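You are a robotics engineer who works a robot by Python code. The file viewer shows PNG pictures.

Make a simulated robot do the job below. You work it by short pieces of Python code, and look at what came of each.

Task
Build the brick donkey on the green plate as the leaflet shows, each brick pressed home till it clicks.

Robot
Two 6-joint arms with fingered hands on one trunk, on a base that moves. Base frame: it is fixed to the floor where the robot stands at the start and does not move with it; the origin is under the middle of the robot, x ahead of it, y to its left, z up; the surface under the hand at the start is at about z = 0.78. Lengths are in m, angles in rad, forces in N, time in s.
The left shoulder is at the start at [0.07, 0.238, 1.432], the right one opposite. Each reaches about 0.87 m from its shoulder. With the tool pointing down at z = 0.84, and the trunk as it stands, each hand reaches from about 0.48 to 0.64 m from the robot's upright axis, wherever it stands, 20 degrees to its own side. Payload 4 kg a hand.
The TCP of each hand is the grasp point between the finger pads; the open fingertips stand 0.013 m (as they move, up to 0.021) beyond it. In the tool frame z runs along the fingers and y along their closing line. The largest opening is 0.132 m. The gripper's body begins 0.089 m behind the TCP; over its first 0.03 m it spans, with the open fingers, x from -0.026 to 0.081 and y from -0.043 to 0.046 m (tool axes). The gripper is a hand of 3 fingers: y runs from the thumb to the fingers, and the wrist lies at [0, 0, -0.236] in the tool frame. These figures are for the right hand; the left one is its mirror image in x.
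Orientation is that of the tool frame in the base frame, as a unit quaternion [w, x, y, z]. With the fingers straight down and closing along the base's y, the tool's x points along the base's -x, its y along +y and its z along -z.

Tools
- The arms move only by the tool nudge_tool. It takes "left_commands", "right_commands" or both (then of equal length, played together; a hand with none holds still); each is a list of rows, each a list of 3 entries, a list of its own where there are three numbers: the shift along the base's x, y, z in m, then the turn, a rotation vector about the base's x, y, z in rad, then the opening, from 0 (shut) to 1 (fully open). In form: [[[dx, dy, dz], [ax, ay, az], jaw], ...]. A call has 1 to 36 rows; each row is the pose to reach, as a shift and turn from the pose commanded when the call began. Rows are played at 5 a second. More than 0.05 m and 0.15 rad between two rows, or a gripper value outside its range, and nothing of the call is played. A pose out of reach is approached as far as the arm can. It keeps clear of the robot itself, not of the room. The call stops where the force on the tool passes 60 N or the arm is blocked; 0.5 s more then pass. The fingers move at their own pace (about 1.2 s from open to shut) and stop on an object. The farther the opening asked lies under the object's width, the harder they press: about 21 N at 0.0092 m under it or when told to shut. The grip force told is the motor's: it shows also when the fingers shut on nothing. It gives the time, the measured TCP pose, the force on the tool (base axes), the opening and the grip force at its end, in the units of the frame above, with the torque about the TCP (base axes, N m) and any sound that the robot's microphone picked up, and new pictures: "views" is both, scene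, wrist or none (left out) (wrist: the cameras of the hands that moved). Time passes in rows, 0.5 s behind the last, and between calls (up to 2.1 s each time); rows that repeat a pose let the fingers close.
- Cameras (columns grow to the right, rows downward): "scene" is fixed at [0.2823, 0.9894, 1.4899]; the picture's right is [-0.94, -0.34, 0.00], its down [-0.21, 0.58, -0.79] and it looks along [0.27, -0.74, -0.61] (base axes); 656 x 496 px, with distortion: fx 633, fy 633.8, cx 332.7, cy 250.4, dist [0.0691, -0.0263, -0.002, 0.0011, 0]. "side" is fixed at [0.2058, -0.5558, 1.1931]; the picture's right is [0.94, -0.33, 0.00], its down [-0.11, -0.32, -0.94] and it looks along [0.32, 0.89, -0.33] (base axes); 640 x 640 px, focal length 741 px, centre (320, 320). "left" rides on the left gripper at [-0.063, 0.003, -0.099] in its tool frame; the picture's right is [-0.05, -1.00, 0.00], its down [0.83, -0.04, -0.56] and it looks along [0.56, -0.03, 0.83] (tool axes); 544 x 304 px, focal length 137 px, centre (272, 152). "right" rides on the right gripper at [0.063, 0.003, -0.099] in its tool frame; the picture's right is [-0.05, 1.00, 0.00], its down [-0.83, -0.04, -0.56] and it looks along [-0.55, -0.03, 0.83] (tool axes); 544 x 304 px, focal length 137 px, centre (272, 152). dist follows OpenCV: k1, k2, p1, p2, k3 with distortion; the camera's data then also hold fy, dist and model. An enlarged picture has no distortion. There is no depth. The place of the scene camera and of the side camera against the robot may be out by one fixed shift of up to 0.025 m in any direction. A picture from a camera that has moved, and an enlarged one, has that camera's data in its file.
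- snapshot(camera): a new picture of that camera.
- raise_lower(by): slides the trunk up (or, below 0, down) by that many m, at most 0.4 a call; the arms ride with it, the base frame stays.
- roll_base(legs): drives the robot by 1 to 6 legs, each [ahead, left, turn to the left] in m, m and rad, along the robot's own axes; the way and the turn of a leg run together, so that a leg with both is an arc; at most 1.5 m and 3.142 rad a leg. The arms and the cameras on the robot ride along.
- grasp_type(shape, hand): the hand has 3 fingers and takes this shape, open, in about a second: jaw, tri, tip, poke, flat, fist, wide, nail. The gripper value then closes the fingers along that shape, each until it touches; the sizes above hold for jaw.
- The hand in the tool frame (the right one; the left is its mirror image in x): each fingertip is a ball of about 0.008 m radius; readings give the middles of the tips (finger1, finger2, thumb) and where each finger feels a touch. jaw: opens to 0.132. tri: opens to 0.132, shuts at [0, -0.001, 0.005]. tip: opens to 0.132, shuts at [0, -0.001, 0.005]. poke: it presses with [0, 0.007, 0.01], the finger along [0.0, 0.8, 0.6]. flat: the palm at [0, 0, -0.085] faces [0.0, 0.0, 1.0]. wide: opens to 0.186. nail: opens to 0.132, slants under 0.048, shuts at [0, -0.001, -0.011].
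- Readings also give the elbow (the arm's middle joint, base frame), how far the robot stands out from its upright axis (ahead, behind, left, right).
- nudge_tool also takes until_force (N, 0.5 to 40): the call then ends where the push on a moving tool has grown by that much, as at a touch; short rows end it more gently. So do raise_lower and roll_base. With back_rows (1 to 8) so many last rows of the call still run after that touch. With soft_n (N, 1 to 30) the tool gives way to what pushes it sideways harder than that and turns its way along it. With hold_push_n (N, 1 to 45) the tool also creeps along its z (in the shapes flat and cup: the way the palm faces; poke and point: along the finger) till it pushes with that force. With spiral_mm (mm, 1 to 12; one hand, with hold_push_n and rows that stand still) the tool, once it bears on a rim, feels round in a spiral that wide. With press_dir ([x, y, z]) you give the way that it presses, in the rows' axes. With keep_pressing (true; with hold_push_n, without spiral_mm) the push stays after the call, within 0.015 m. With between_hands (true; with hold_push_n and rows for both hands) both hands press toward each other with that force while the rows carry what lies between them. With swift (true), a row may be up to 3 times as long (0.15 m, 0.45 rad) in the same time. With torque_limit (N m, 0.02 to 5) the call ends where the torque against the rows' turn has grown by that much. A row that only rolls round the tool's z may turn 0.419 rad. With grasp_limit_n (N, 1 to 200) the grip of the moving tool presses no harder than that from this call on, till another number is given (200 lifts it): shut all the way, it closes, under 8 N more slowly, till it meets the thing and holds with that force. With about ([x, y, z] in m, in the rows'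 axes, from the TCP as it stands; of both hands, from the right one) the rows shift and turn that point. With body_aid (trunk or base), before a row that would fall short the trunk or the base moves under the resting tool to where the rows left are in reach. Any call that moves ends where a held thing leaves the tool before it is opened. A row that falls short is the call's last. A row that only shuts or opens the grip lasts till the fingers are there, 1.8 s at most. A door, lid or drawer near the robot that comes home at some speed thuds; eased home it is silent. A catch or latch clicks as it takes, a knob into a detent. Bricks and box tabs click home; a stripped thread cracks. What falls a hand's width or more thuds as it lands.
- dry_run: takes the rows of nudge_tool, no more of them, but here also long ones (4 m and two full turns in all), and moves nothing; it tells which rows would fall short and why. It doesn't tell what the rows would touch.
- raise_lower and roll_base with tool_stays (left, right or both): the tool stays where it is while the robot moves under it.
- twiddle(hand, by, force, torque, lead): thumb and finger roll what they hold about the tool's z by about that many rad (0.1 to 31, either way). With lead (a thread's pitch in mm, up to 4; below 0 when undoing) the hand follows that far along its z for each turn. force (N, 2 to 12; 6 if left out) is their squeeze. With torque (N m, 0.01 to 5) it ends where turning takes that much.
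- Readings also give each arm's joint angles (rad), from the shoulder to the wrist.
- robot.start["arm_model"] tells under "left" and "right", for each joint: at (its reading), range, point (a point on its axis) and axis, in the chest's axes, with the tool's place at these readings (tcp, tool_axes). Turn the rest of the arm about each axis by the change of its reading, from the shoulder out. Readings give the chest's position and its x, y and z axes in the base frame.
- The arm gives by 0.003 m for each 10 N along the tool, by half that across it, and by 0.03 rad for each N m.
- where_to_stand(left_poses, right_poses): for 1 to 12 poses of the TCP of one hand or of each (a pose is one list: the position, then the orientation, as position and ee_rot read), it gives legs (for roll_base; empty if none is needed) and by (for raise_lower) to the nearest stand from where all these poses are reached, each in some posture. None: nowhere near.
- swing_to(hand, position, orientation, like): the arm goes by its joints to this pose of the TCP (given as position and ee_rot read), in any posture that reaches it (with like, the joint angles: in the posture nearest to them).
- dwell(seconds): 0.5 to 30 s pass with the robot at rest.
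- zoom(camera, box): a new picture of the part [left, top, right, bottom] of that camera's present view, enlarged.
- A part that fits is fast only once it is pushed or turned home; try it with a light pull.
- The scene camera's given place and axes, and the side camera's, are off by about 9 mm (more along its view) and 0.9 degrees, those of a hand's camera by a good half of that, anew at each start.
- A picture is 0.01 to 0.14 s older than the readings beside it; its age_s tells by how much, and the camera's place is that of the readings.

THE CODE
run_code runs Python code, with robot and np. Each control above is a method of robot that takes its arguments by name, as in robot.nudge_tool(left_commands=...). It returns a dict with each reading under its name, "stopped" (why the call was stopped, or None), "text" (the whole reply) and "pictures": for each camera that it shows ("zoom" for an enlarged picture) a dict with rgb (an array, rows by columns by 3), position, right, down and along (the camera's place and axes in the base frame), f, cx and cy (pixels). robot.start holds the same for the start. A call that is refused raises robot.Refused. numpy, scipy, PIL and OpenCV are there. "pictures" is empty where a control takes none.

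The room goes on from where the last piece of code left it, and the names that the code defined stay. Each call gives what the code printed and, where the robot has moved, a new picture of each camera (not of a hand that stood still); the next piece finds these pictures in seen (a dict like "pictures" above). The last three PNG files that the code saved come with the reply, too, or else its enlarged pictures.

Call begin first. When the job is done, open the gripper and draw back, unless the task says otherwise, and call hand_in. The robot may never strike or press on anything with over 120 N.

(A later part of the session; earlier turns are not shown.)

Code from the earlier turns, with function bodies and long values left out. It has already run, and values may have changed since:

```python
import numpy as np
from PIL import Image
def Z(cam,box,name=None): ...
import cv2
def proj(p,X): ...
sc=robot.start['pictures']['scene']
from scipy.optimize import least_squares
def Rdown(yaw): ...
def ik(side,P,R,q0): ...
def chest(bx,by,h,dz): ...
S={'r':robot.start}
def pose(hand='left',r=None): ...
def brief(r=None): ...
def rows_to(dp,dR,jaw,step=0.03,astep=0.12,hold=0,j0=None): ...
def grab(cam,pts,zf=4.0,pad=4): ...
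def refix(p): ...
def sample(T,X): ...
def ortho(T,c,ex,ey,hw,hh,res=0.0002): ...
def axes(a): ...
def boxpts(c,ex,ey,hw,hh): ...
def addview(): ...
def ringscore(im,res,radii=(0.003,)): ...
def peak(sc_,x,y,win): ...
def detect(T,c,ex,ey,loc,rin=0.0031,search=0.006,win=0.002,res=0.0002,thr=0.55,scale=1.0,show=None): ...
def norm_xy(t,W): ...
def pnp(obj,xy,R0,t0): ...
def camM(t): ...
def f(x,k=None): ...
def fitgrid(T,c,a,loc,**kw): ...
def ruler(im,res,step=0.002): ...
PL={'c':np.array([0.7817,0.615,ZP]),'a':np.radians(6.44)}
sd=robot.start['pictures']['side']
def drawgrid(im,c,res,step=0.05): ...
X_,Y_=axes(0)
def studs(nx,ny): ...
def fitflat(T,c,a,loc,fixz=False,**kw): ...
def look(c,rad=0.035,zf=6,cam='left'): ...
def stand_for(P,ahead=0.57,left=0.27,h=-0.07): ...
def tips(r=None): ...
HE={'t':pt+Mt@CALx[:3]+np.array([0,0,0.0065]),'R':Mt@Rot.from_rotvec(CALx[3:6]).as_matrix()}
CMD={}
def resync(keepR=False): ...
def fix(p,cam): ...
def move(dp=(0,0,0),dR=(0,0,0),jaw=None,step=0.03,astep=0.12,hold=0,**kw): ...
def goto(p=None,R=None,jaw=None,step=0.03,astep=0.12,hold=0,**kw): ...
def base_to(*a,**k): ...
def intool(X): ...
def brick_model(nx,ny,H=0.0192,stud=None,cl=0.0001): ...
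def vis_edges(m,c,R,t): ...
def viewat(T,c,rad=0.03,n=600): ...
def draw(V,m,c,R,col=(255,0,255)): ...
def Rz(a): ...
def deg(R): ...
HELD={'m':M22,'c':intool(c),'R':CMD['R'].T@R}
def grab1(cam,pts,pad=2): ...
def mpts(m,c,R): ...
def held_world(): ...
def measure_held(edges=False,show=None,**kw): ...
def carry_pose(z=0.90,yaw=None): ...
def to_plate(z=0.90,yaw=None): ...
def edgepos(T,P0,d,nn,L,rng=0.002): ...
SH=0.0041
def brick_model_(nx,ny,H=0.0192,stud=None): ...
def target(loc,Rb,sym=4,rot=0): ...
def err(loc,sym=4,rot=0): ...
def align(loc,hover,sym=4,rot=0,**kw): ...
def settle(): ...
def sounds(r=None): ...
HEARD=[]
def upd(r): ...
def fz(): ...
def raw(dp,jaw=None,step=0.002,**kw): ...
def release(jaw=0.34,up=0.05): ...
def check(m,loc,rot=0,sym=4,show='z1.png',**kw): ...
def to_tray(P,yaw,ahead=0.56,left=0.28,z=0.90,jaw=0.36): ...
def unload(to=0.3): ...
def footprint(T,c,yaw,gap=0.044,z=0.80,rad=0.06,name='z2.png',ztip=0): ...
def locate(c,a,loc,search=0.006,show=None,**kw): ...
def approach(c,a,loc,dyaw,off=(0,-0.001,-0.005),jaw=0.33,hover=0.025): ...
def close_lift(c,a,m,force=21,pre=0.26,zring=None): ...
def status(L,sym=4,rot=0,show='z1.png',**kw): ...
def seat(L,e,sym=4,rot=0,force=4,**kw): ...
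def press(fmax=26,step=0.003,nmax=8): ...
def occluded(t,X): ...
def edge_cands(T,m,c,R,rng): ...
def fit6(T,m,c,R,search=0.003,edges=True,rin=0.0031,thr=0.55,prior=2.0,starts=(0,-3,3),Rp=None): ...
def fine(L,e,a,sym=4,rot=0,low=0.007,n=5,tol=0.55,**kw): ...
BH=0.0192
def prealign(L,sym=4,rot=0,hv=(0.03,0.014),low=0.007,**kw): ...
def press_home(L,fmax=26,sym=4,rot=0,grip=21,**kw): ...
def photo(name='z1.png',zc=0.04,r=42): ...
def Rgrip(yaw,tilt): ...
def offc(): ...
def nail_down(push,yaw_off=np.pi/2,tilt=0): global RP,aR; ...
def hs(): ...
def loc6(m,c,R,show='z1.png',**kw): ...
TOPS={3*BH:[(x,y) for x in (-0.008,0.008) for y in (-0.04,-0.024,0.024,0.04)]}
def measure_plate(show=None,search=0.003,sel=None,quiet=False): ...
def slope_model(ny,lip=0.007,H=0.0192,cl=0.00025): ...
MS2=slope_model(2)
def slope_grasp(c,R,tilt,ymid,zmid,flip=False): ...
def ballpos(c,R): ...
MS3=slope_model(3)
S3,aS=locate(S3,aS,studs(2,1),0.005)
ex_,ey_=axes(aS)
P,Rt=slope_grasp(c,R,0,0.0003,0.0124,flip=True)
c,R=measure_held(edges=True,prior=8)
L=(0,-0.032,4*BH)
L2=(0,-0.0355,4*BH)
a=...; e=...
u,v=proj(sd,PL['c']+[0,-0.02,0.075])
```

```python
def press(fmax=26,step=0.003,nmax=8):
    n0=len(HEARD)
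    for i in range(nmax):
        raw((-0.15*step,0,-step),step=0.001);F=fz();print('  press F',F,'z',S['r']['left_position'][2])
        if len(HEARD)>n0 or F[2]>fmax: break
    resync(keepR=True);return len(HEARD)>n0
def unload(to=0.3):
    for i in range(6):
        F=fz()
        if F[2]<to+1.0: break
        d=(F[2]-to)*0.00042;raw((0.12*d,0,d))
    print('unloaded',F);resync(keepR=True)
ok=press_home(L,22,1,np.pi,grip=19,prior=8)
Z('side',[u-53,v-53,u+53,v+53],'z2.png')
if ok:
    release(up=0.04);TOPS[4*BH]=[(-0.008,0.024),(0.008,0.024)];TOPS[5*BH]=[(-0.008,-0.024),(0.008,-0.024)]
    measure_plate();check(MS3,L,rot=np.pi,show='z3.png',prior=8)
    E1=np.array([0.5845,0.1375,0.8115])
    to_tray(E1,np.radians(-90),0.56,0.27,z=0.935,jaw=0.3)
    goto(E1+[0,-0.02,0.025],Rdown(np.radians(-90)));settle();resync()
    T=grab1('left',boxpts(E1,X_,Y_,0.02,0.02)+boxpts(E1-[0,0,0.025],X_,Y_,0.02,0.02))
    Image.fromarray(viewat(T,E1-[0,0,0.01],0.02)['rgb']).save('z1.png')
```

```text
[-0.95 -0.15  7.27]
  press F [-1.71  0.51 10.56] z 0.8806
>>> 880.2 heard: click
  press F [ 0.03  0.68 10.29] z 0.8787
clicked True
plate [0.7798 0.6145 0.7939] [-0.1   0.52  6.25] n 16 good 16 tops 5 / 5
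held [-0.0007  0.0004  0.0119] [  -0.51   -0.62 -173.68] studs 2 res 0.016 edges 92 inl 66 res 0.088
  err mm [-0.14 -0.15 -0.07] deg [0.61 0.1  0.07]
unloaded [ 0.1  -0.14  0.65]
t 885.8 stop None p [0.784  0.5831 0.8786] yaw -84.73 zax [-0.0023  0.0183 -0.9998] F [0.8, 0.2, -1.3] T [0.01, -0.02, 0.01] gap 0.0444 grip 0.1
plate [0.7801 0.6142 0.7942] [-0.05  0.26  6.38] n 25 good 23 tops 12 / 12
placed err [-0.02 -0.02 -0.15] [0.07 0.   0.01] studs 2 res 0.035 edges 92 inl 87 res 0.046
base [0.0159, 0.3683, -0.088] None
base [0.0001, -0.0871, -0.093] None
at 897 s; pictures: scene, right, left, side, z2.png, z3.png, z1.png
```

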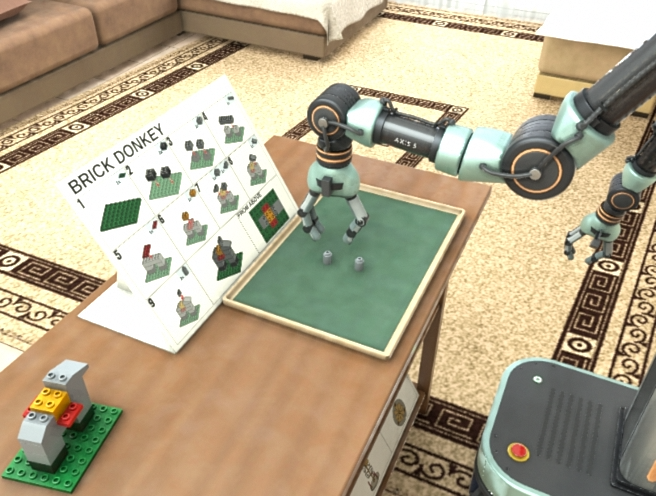

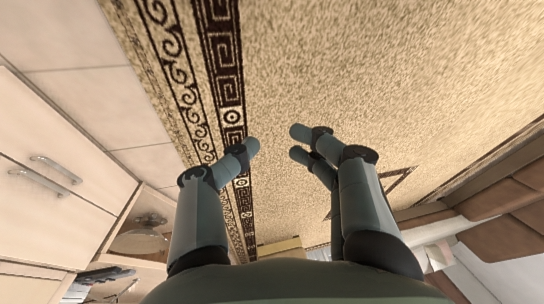

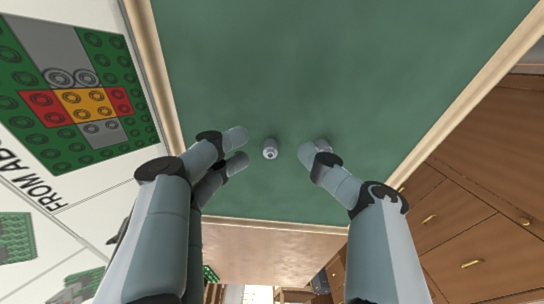

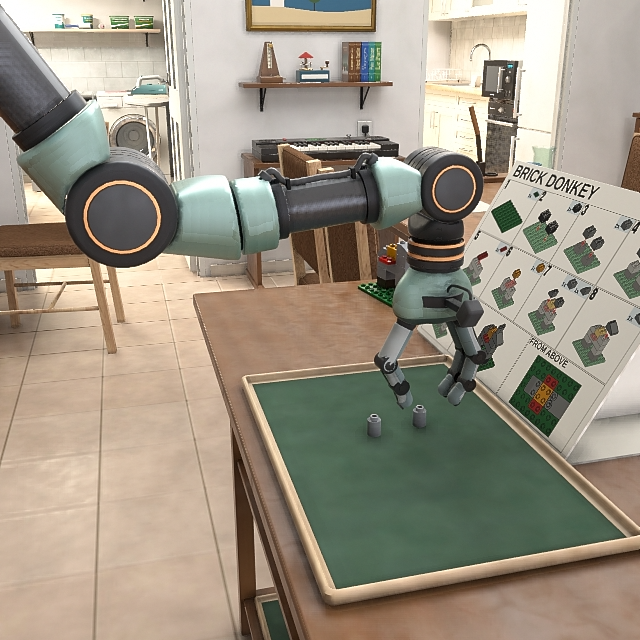

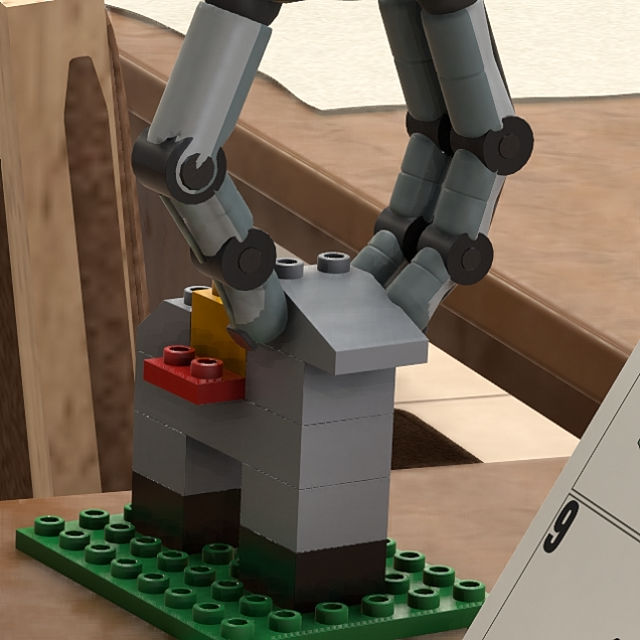

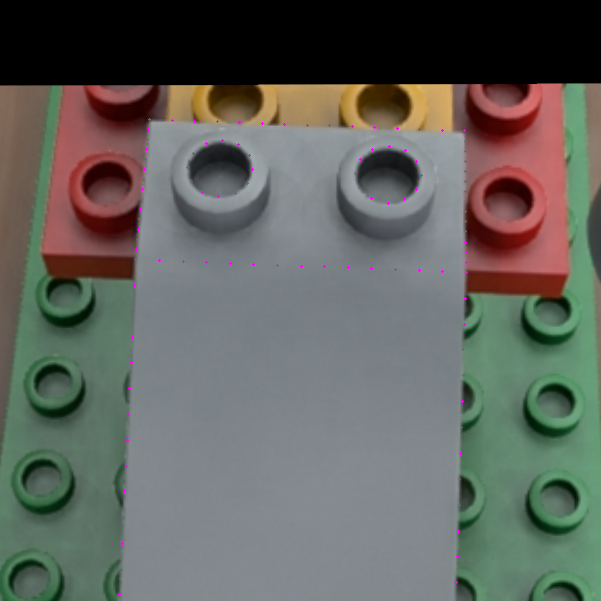

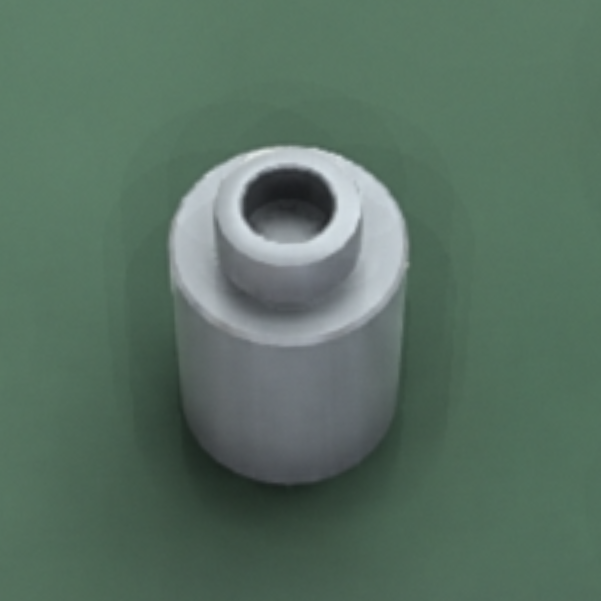

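```python
def round_model(vdir,r=0.00775,H=0.0192,n=20):
    """vdir: direction to the camera in the part's frame"""
    E=[];th=np.linspace(0,2*np.pi,n+1);k=1/np.cos(np.pi/n)**0.5
    for i in range(n):
        a=np.array([np.cos(th[i]),np.sin(th[i]),0])*r*k;b=np.array([np.cos(th[i+1]),np.sin(th[i+1]),0])*r*k;nn=(a+b)/np.linalg.norm(a+b)
        if nn@vdir>-0.35: E.append((a+[0,0,H],b+[0,0,H],[tuple(nn),(0,0,1)]))
        E.append((a,b,[tuple(nn)]))
    h=np.array([vdir[0],vdir[1],0]);h/=np.linalg.norm(h);p_=np.array([-h[1],h[0],0]);e_=0.12
    for s_ in(-1,1):
        q=r*(s_*p_*np.sqrt(1-e_**2)+h*e_);E.append((q,q+[0,0,H],[tuple(h)]))
    return dict(st=np.array([[0,0,H+SH]]),E=E,H=H)
def campos(): return CMD['p']+CMD['R']@HE['t']
def ear_model(c,R):
    v=R.T@(campos()-c-R[:,2]*0.01);return round_model(v/np.linalg.norm(v))
def loc_ear(c,search=0.003,show='z1.png'):
    settle();m=ear_model(c,np.eye(3));T=grab1('left',mpts(m,c,np.eye(3)),pad=8)
    c,R=fit6(T,m,c,np.eye(3),search=search,prior=40,starts=(0,))
    c,R=fit6(T,m,c,np.eye(3),search=0.001,prior=40,starts=(0,))
    print('ear',c,deg(R),'in tool',intool(c),S['fit'])
    if show: Image.fromarray(draw(viewat(T,c+[0,0,0.012],0.02),m,c,R)).save(show)
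    return c
def ear_down(c,yaw,zb):
    Rt=Rdown(yaw);off=np.array([0,0.0028,zb+0.0047-0.0035])
    goto(c-Rt@off+[0,0,0.022],Rt,jaw=0.2);c=loc_ear(c,0.005)
    goto(c-Rt@off+[0,0,0.012],Rt,step=0.005);c=loc_ear(c)
    r=goto(c-Rt@off,Rt,step=0.002,until_force=2.5);c=loc_ear(c)
    for i in range(3):
        d=c-Rt@off-CMD['p']
        if np.linalg.norm(d)<0.0006: break
        move(d*0.7);c=loc_ear(c)
    brief();ballpos(c,np.eye(3));return c
c=loc_ear(E1-[0,0,0.0233],0.006,show='z2.png')
c=ear_down(c,np.radians(180),0.0138)
```

```text
ear [0.5837 0.1383 0.7881] [0.98 0.04 0.16] in tool [0.0207 0.002  0.0477] studs 1 res 0.102 edges 82 inl 82 res 0.003
ear [0.5827 0.1391 0.7893] [ 0.  0. -0.] in tool [-0.001   0.002   0.0358] studs 1 res 0.005 edges 88 inl 60 res 0.100
ear [0.5825 0.139  0.7892] [ 0.  0. -0.] in tool [-0.0001  0.0029  0.0271] studs 1 res 0.000 edges 84 inl 56 res 0.150
ear [0.5828 0.1392 0.789 ] [0.13 0.31 0.28] in tool [0.0003 0.0026 0.0152] studs 1 res 0.127 edges 82 inl 70 res 0.025
t 905.7 stop None p [0.582  0.1413 0.8039] yaw 180.00 zax [-0.008 -0.004 -1.   ] F [-0.3, -1.3, -0.4] T [0.02, 0.01, -0.03] gap 0.0265 grip 0.1
   tip in part frame [-12.4 -18.5  12.9]
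   tip in part frame [ 11.2 -18.5  13.1]
   tip in part frame [-0.  24.3 14.1]
at 906 s; pictures: scene, left, side, z2.png, z1.png
```

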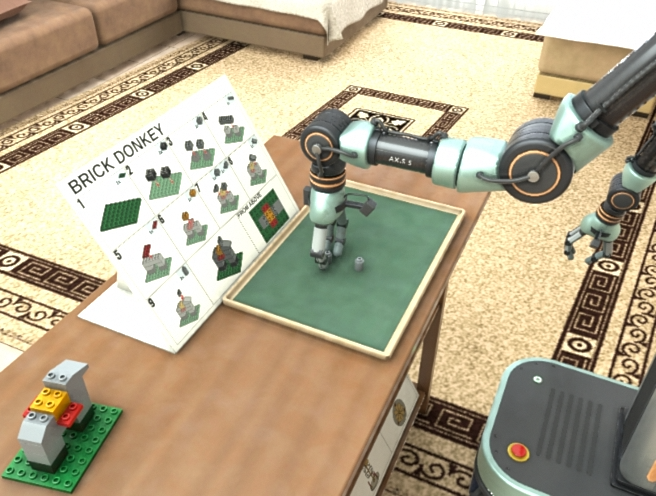

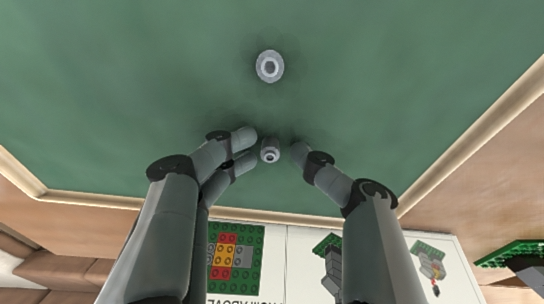

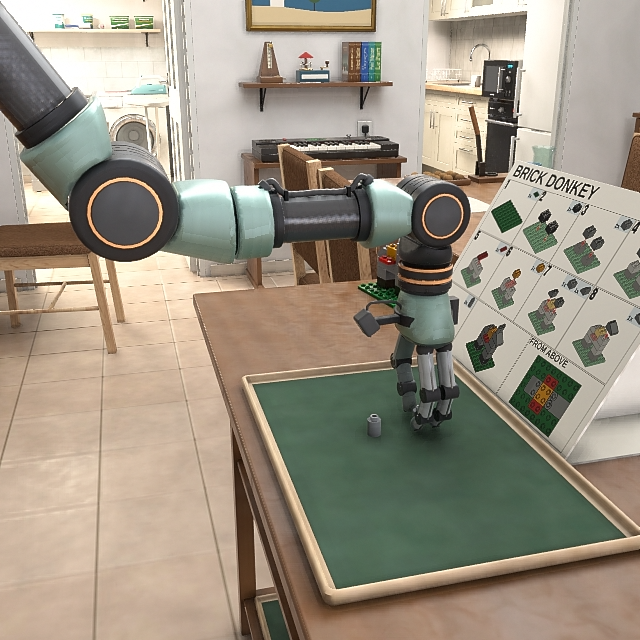

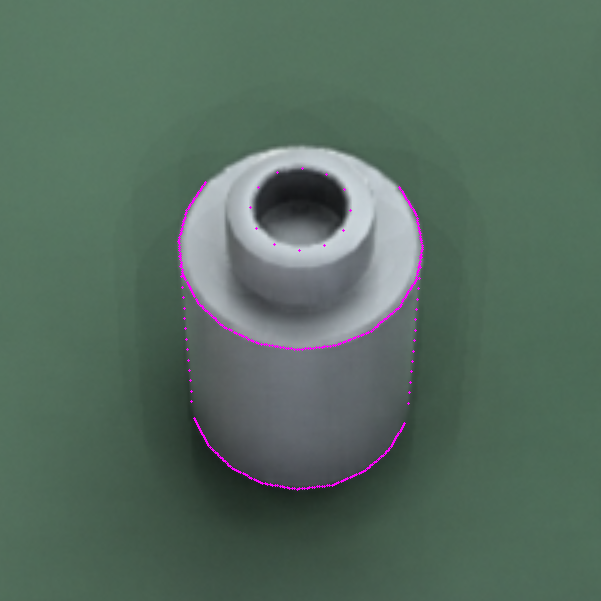

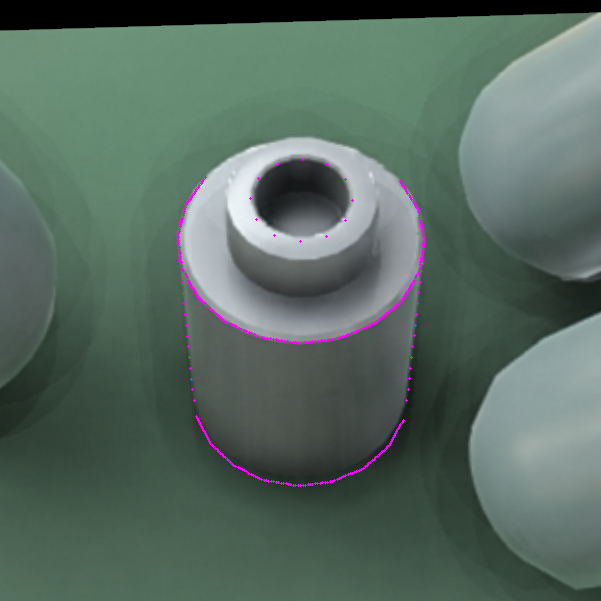

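```python
_ls=least_squares
def least_squares(f,x0,**kw):
    if kw.get('loss')=='cauchy' and 'x_scale' in kw:
        x0=np.array(x0,float);k2=dict(kw,loss='soft_l1');k2.pop('x_scale');sc_=np.array(kw['x_scale'])
        g=lambda y:f(x0+(y-1)*sc_)
        s1=_ls(g,np.ones(len(x0)),diff_step=1e-3,**k2)
        k2['loss']='cauchy';s2=_ls(g,s1.x,diff_step=1e-3,**k2);s3=_ls(g,np.ones(len(x0)),diff_step=1e-3,**k2)
        s=s2 if s2.cost<=s3.cost else s3
        s.x=x0+(s.x-1)*sc_;return s
    return _ls(f,x0,**kw)
c=loc_ear(c)
move(jaw=0.13,hold=1,grasp_limit_n=5);move(jaw=0.0,hold=5,grasp_limit_n=5);brief();tips()
HELD.update(m=ear_model(c,np.eye(3)),c=intool(c),R=CMD['R'].T@np.eye(3))
def ear_held(show='z1.png'):
    c,R=measure_held(edges=True,prior=3,starts=(0,))
    if show:
        T=grab1('left',mpts(HELD['m'],c,R),pad=8);Image.fromarray(draw(viewat(T,c+R[:,2]*0.012,0.02),HELD['m'],c,R)).save(show)
    return c,R
ear_held()
move((0,0,0.006),step=0.002);settle();tips();c,R=ear_held();ballpos(c,R)
move((0.0,0.03,0),step=0.03);move((0,-0.02,0),(0,0,0.3));upd(robot.dwell(seconds=2));tips();c,R=ear_held();ballpos(c,R)
u,v=proj(sd,c+[0,0,0.012]);Z('side',[u-53,v-53,u+53,v+53],'z2.png');
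```

```text
ear [0.5836 0.1392 0.789 ] [ 0.11 -1.57  0.18] in tool [0.001  0.0026 0.0152] studs 1 res 0.115 edges 82 inl 82 res 0.046
t 909.2 stop None p [0.5819 0.1414 0.8041] yaw 180.00 zax [-0.008 -0.004 -1.   ] F [-0.5, 0.3, -0.5] T [-0.01, 0.04, -0.04] gap 0.006 grip 3.3
tips [[-0.0123, 0.0091, 0.005], [0.0122, 0.0115, 0.0057], [-0.0002, -0.0122, 0.0036]] ['left_touch: [[-0.0067, 0.0067, 0.0056], [0.0066, 0.0064, 0.0054], [-0.0002, -0.0044, 0.0043]]']
held [0.0009 0.0019 0.0167] [3.91 1.53 2.24] studs 1 res 0.094 edges 52 inl 35 res 0.076
tips [[-0.0123, 0.0091, 0.005], [0.0122, 0.0115, 0.0057], [-0.0002, -0.0122, 0.0036]] ['left_touch: [[-0.0075, 0.006, 0.0055], [0.0076, 0.0066, 0.0052], [-0.0002, -0.0047, 0.0044]]']
held [0.0008 0.0019 0.0167] [ 3.54  1.69 -0.46] studs 1 res 0.104 edges 51 inl 36 res 0.067
   tip in part frame [-13.5  -6.4  15.3]
   tip in part frame [11.  -8.6 15.4]
   tip in part frame [-1.6 15.1 15.7]
tips [[-0.0119, 0.0101, 0.0049], [0.0122, 0.0115, 0.0057], [-0.0002, -0.0122, 0.0036]] ['left_touch: [[-0.0068, 0.0073, 0.0048], [0.0074, 0.0076, 0.0055], [0.0004, -0.0049, 0.0043]]']
held [0.0014 0.0021 0.0182] [ 3.14  2.28 18.02] studs 1 res 0.028 edges 49 inl 48 res 0.042
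   tip in part frame [-14.1  -6.9  16.6]
   tip in part frame [10.  -8.7 16.9]
   tip in part frame [-2.1 15.3 17.2]
at 915 s; pictures: scene, left, side, z1.png, z2.png
```

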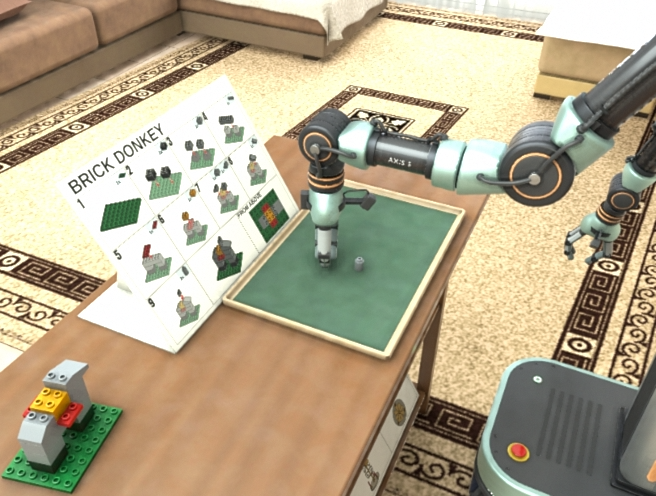

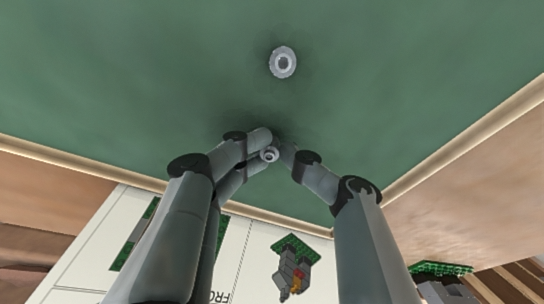

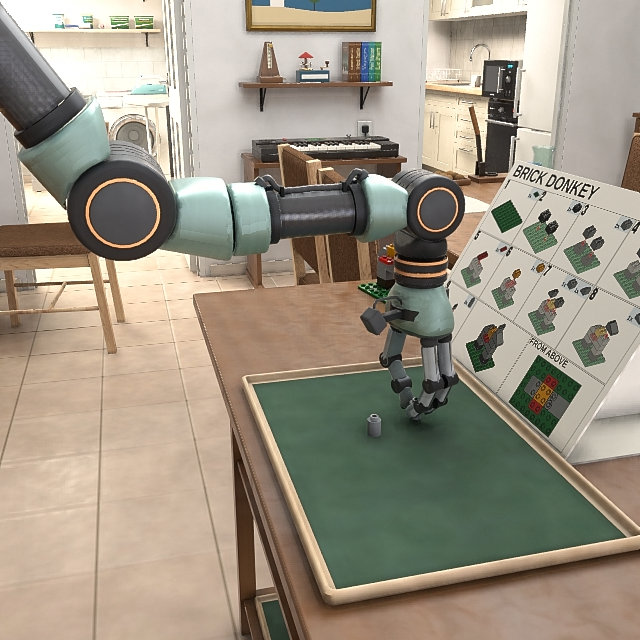

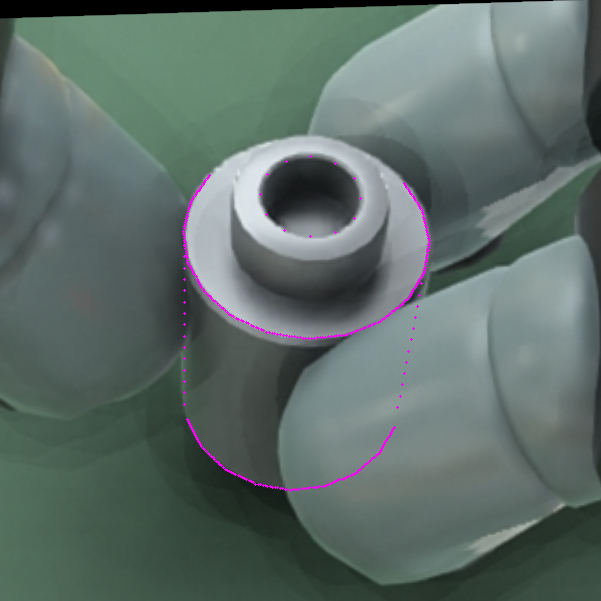

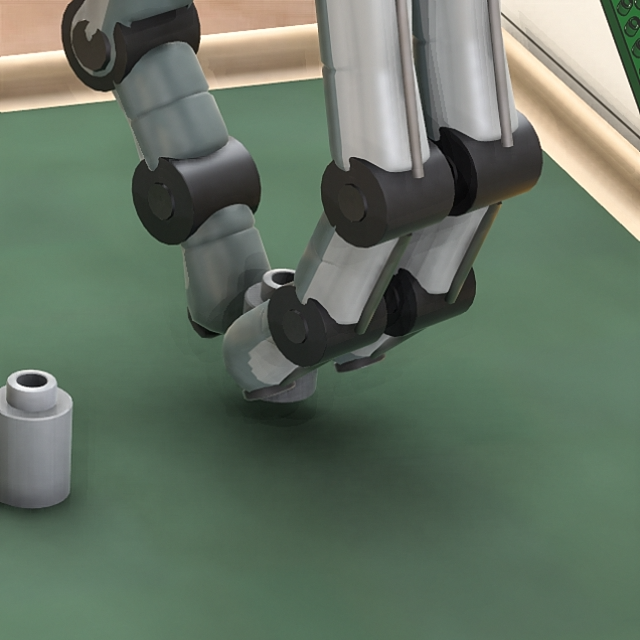

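```python
import inspect
c,R=ear_held()
photo('z2.png')
```

```text
held [0.0014 0.0021 0.0181] [ 3.12  2.19 19.65] studs 1 res 0.029 edges 48 inl 47 res 0.035
at 915 s; pictures: z1.png, z2.png
```

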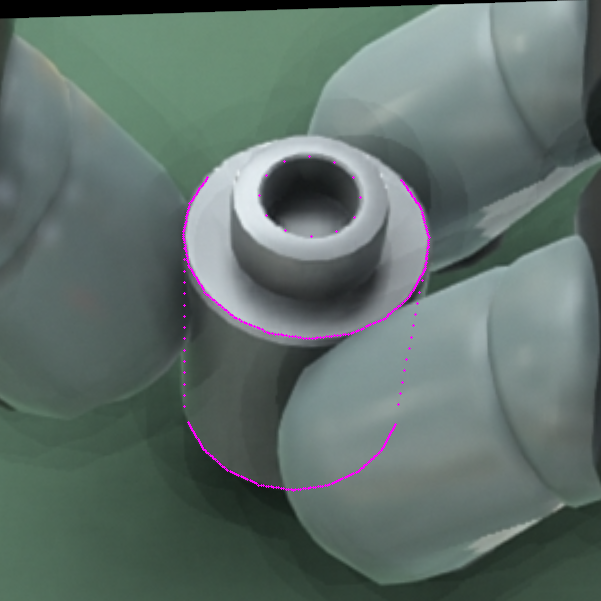

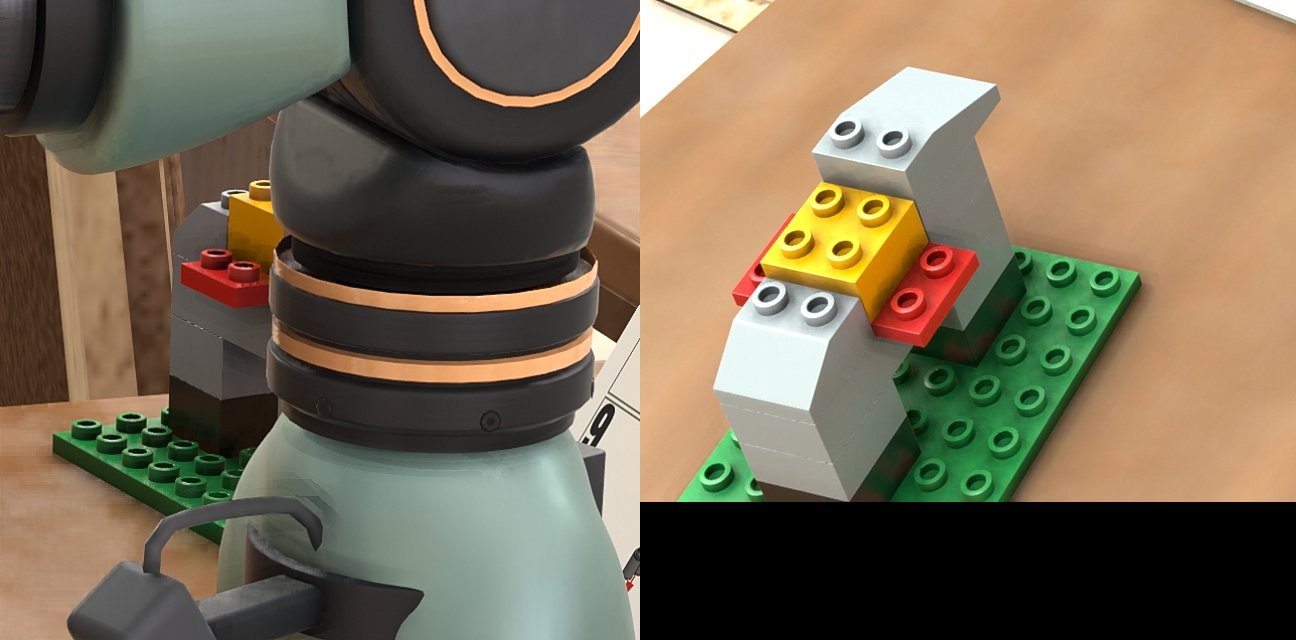

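```python
move((0,0,0.03),step=0.01);move((0,0,0.05),step=0.02);brief()
upd(robot.raise_lower(by=0.02));settle();resync()
to_plate(0.95,PL['a']-np.pi/2);brief()
print(S['r']['robot x, y, heading'],CMD['p'])
c,R=ear_held()
```

```text
t 916.6 stop None p [0.5836 0.1519 0.8907] yaw -162.98 zax [ 0.0003 -0.002  -1.    ] F [0.9, -0.2, 0.1] T [-0.03, 0.01, -0.01] gap 0.0064 grip 3.7
base [0.0506, 0.3629, -0.063] None
base [0.166, 0.3734, -0.063] None
t 927.5 stop None p [0.7408 0.6144 0.9477] yaw -81.56 zax [ 0.0041  0.0017 -1.    ] F [0.6, 0.5, 0.7] T [0.01, 0.0, 0.03] gap 0.0065 grip 4.0
[0.1659, 0.3734, -0.063] [0.7402 0.6145 0.9477]
held [0.0013 0.002  0.0176] [  3.26   1.18 100.76] studs 1 res 0.070 edges 52 inl 44 res 0.053
at 927 s; pictures: scene, right, left, side, z1.png
```

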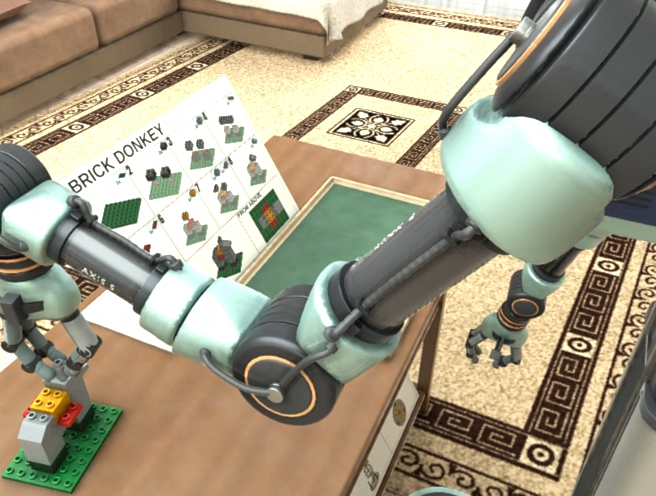

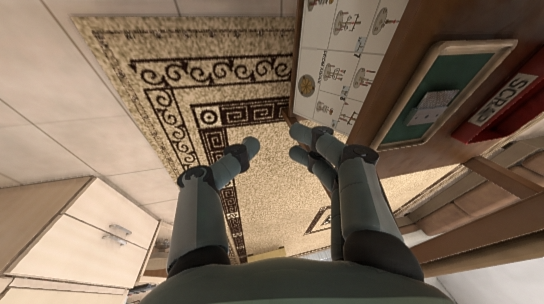

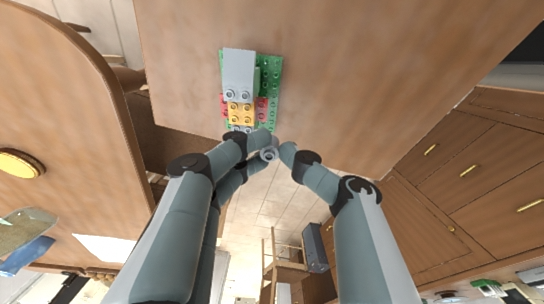

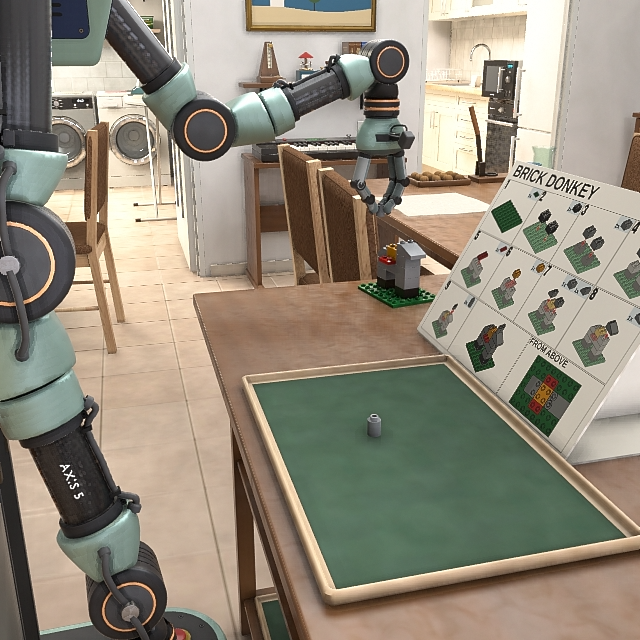

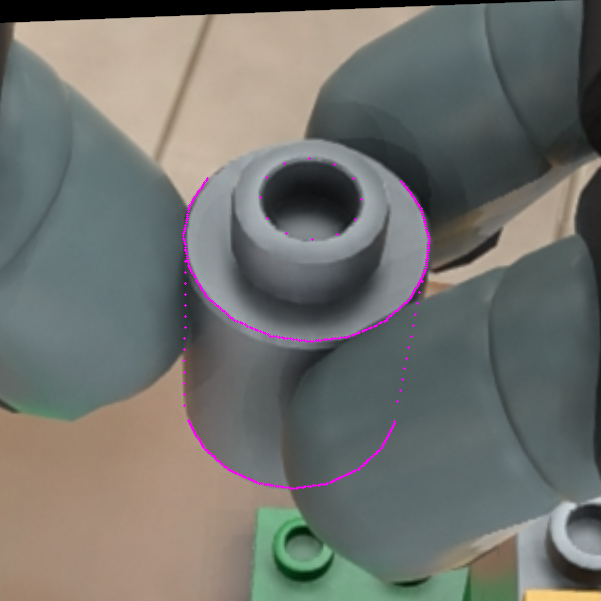

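```python
cb,Rb=held_world()
u,v=proj(sd,cb+[0,0,0.008]);A=Z('side',[u-53,v-53,u+53,v+53])['rgb']
u,v=proj(sc,cb+[0,0,0.008]);u=max(u,55);B=Z('scene',[u-55,v-41,u+55,v+41])['rgb']
B=np.vstack([B,np.zeros((640-B.shape[0],B.shape[1],3),np.uint8)])
Image.fromarray(np.hstack([A,B])).save('z1.png')
Z('side',[450,300,600,450],'z2.png');Z('scene',[190,175,310,290],'z3.png')
```

```text
at 927 s; pictures: z1.png, z2.png, z3.png
```

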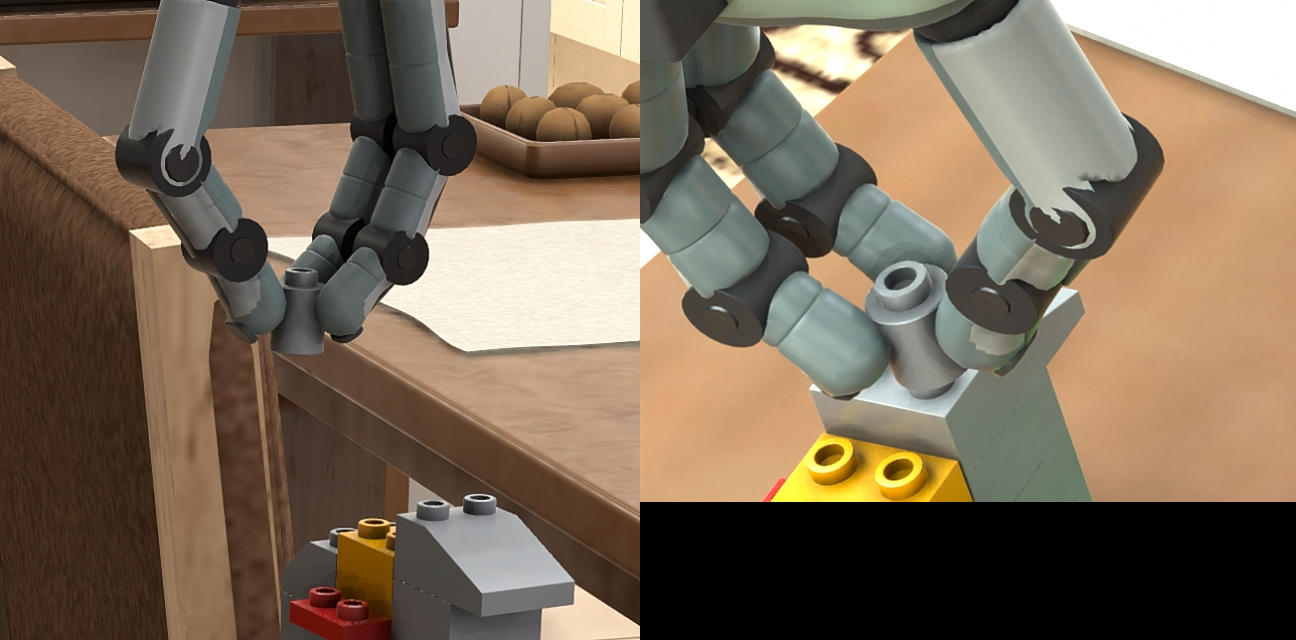

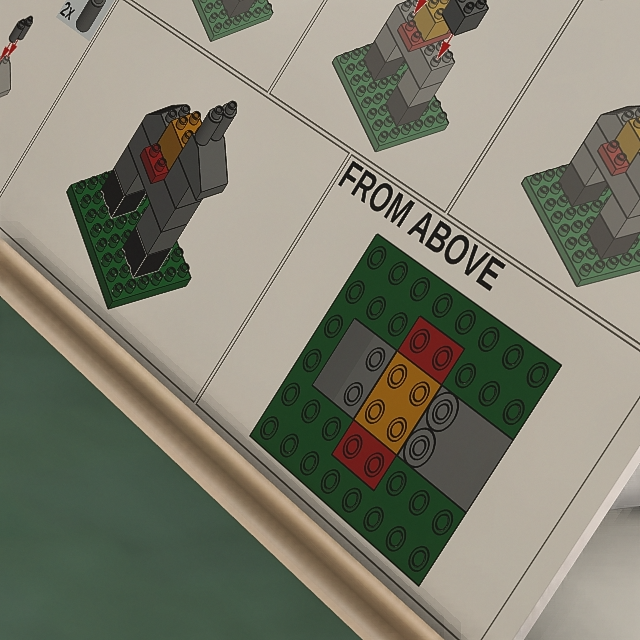

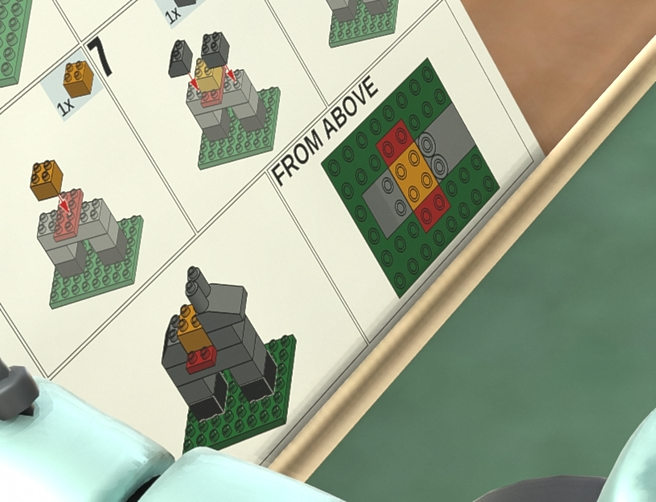

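```python
print('axis in tool',HELD['R'][:,2],'stud in tool',HELD['c']+HELD['R']@HELD['m']['st'][0],SH,HE)
measure_plate(search=0.008)
L1=(-0.008,-0.024,5*BH)
def etarget(L): return PL['c']+PL['R']@np.array([L[0],L[1],L[2]-SH])
Rt=Rdown(PL['a']-np.pi/2)
goto(etarget(L1)+[0,0,0.028]-Rt@HELD['c'],Rt,step=0.015);settle();resync();measure_plate(search=0.004)
goto(etarget(L1)+[0,0,0.014]-Rt@HELD['c'],Rt,step=0.005);settle();resync();measure_plate(search=0.004)
c,R=ear_held()
print(PL['R'].T@(c-etarget(L1))*1000)
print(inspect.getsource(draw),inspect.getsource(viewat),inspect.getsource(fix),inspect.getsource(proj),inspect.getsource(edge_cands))
def two(name='z2.png',k=3):
    c=etarget((0,-0.024,5*BH))+[0,0,0.014];out=[];P=[]
    for cam,cc,(w,h) in(('side',sd,(53,53)),('scene',sc,(55,41))):
        u,v=proj(cc,c);u=max(u,w);p=Z(cam,[u-w,v-h,u+w,v+h]);P.append(p)
        u,v=proj(p,c);u=int(np.clip(u,107,p['rgb'].shape[1]-107));v=int(np.clip(v,120,p['rgb'].shape[0]-120))
        out.append(cv2.resize(p['rgb'][v-120:v+120,u-107:u+107],None,fx=k,fy=k,interpolation=cv2.INTER_CUBIC));p['o']=(u-107,v-120)
    Image.fromarray(np.hstack(out)).save(name);return P
P2=two()
```

```text
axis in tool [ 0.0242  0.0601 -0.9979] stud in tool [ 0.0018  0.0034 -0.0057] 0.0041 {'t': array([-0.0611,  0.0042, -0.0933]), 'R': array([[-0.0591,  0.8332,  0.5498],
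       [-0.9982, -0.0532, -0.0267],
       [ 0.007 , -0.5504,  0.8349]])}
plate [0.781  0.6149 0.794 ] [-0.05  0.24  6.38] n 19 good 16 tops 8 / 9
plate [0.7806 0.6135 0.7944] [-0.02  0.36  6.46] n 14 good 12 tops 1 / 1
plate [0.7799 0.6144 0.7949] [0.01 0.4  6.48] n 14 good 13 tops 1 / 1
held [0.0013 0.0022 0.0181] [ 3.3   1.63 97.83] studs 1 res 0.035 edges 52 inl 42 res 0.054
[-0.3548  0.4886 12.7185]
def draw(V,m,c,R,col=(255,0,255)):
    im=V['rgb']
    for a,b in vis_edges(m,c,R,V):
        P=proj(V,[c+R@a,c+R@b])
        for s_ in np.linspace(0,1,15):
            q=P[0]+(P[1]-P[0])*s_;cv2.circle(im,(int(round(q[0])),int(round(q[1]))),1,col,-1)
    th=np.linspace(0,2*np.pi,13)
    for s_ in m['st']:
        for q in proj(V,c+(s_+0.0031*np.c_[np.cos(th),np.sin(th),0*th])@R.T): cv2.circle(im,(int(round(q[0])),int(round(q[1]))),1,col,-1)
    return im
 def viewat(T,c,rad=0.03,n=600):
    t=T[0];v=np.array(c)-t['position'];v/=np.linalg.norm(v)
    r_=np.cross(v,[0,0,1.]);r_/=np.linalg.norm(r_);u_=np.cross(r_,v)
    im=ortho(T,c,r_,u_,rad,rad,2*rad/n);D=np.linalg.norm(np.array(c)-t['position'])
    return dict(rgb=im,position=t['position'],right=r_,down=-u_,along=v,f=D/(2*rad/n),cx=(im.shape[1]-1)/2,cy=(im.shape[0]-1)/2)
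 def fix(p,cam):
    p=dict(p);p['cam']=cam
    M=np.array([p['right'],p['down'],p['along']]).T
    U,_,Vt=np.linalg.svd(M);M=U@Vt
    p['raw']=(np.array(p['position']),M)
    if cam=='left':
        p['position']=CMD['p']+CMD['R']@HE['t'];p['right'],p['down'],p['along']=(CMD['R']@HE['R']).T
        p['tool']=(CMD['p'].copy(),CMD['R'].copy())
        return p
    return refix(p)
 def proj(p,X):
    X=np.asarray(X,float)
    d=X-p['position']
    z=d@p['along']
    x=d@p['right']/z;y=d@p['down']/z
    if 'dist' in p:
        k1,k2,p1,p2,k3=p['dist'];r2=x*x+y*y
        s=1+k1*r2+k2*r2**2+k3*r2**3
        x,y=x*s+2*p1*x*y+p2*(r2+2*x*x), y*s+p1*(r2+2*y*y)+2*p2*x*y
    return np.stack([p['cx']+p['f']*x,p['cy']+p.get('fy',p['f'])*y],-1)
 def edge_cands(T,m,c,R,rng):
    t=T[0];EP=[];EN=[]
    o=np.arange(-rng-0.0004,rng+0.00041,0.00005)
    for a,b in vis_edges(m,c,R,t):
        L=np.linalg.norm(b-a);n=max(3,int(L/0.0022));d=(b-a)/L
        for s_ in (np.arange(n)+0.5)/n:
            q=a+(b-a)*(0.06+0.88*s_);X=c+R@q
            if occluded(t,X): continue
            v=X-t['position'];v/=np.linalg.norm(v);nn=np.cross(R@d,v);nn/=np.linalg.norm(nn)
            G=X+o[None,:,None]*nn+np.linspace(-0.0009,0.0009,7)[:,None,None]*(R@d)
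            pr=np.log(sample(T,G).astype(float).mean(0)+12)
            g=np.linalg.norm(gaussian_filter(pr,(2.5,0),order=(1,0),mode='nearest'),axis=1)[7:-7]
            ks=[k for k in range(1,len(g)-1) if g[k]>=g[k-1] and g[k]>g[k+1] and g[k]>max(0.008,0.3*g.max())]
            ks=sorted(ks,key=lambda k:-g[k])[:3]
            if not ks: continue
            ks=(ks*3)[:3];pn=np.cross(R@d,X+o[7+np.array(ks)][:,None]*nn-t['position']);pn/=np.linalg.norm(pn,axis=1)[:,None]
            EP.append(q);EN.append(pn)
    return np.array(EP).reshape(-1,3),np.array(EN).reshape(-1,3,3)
at 932 s; pictures: scene, left, side, z1.png, z2.png
```

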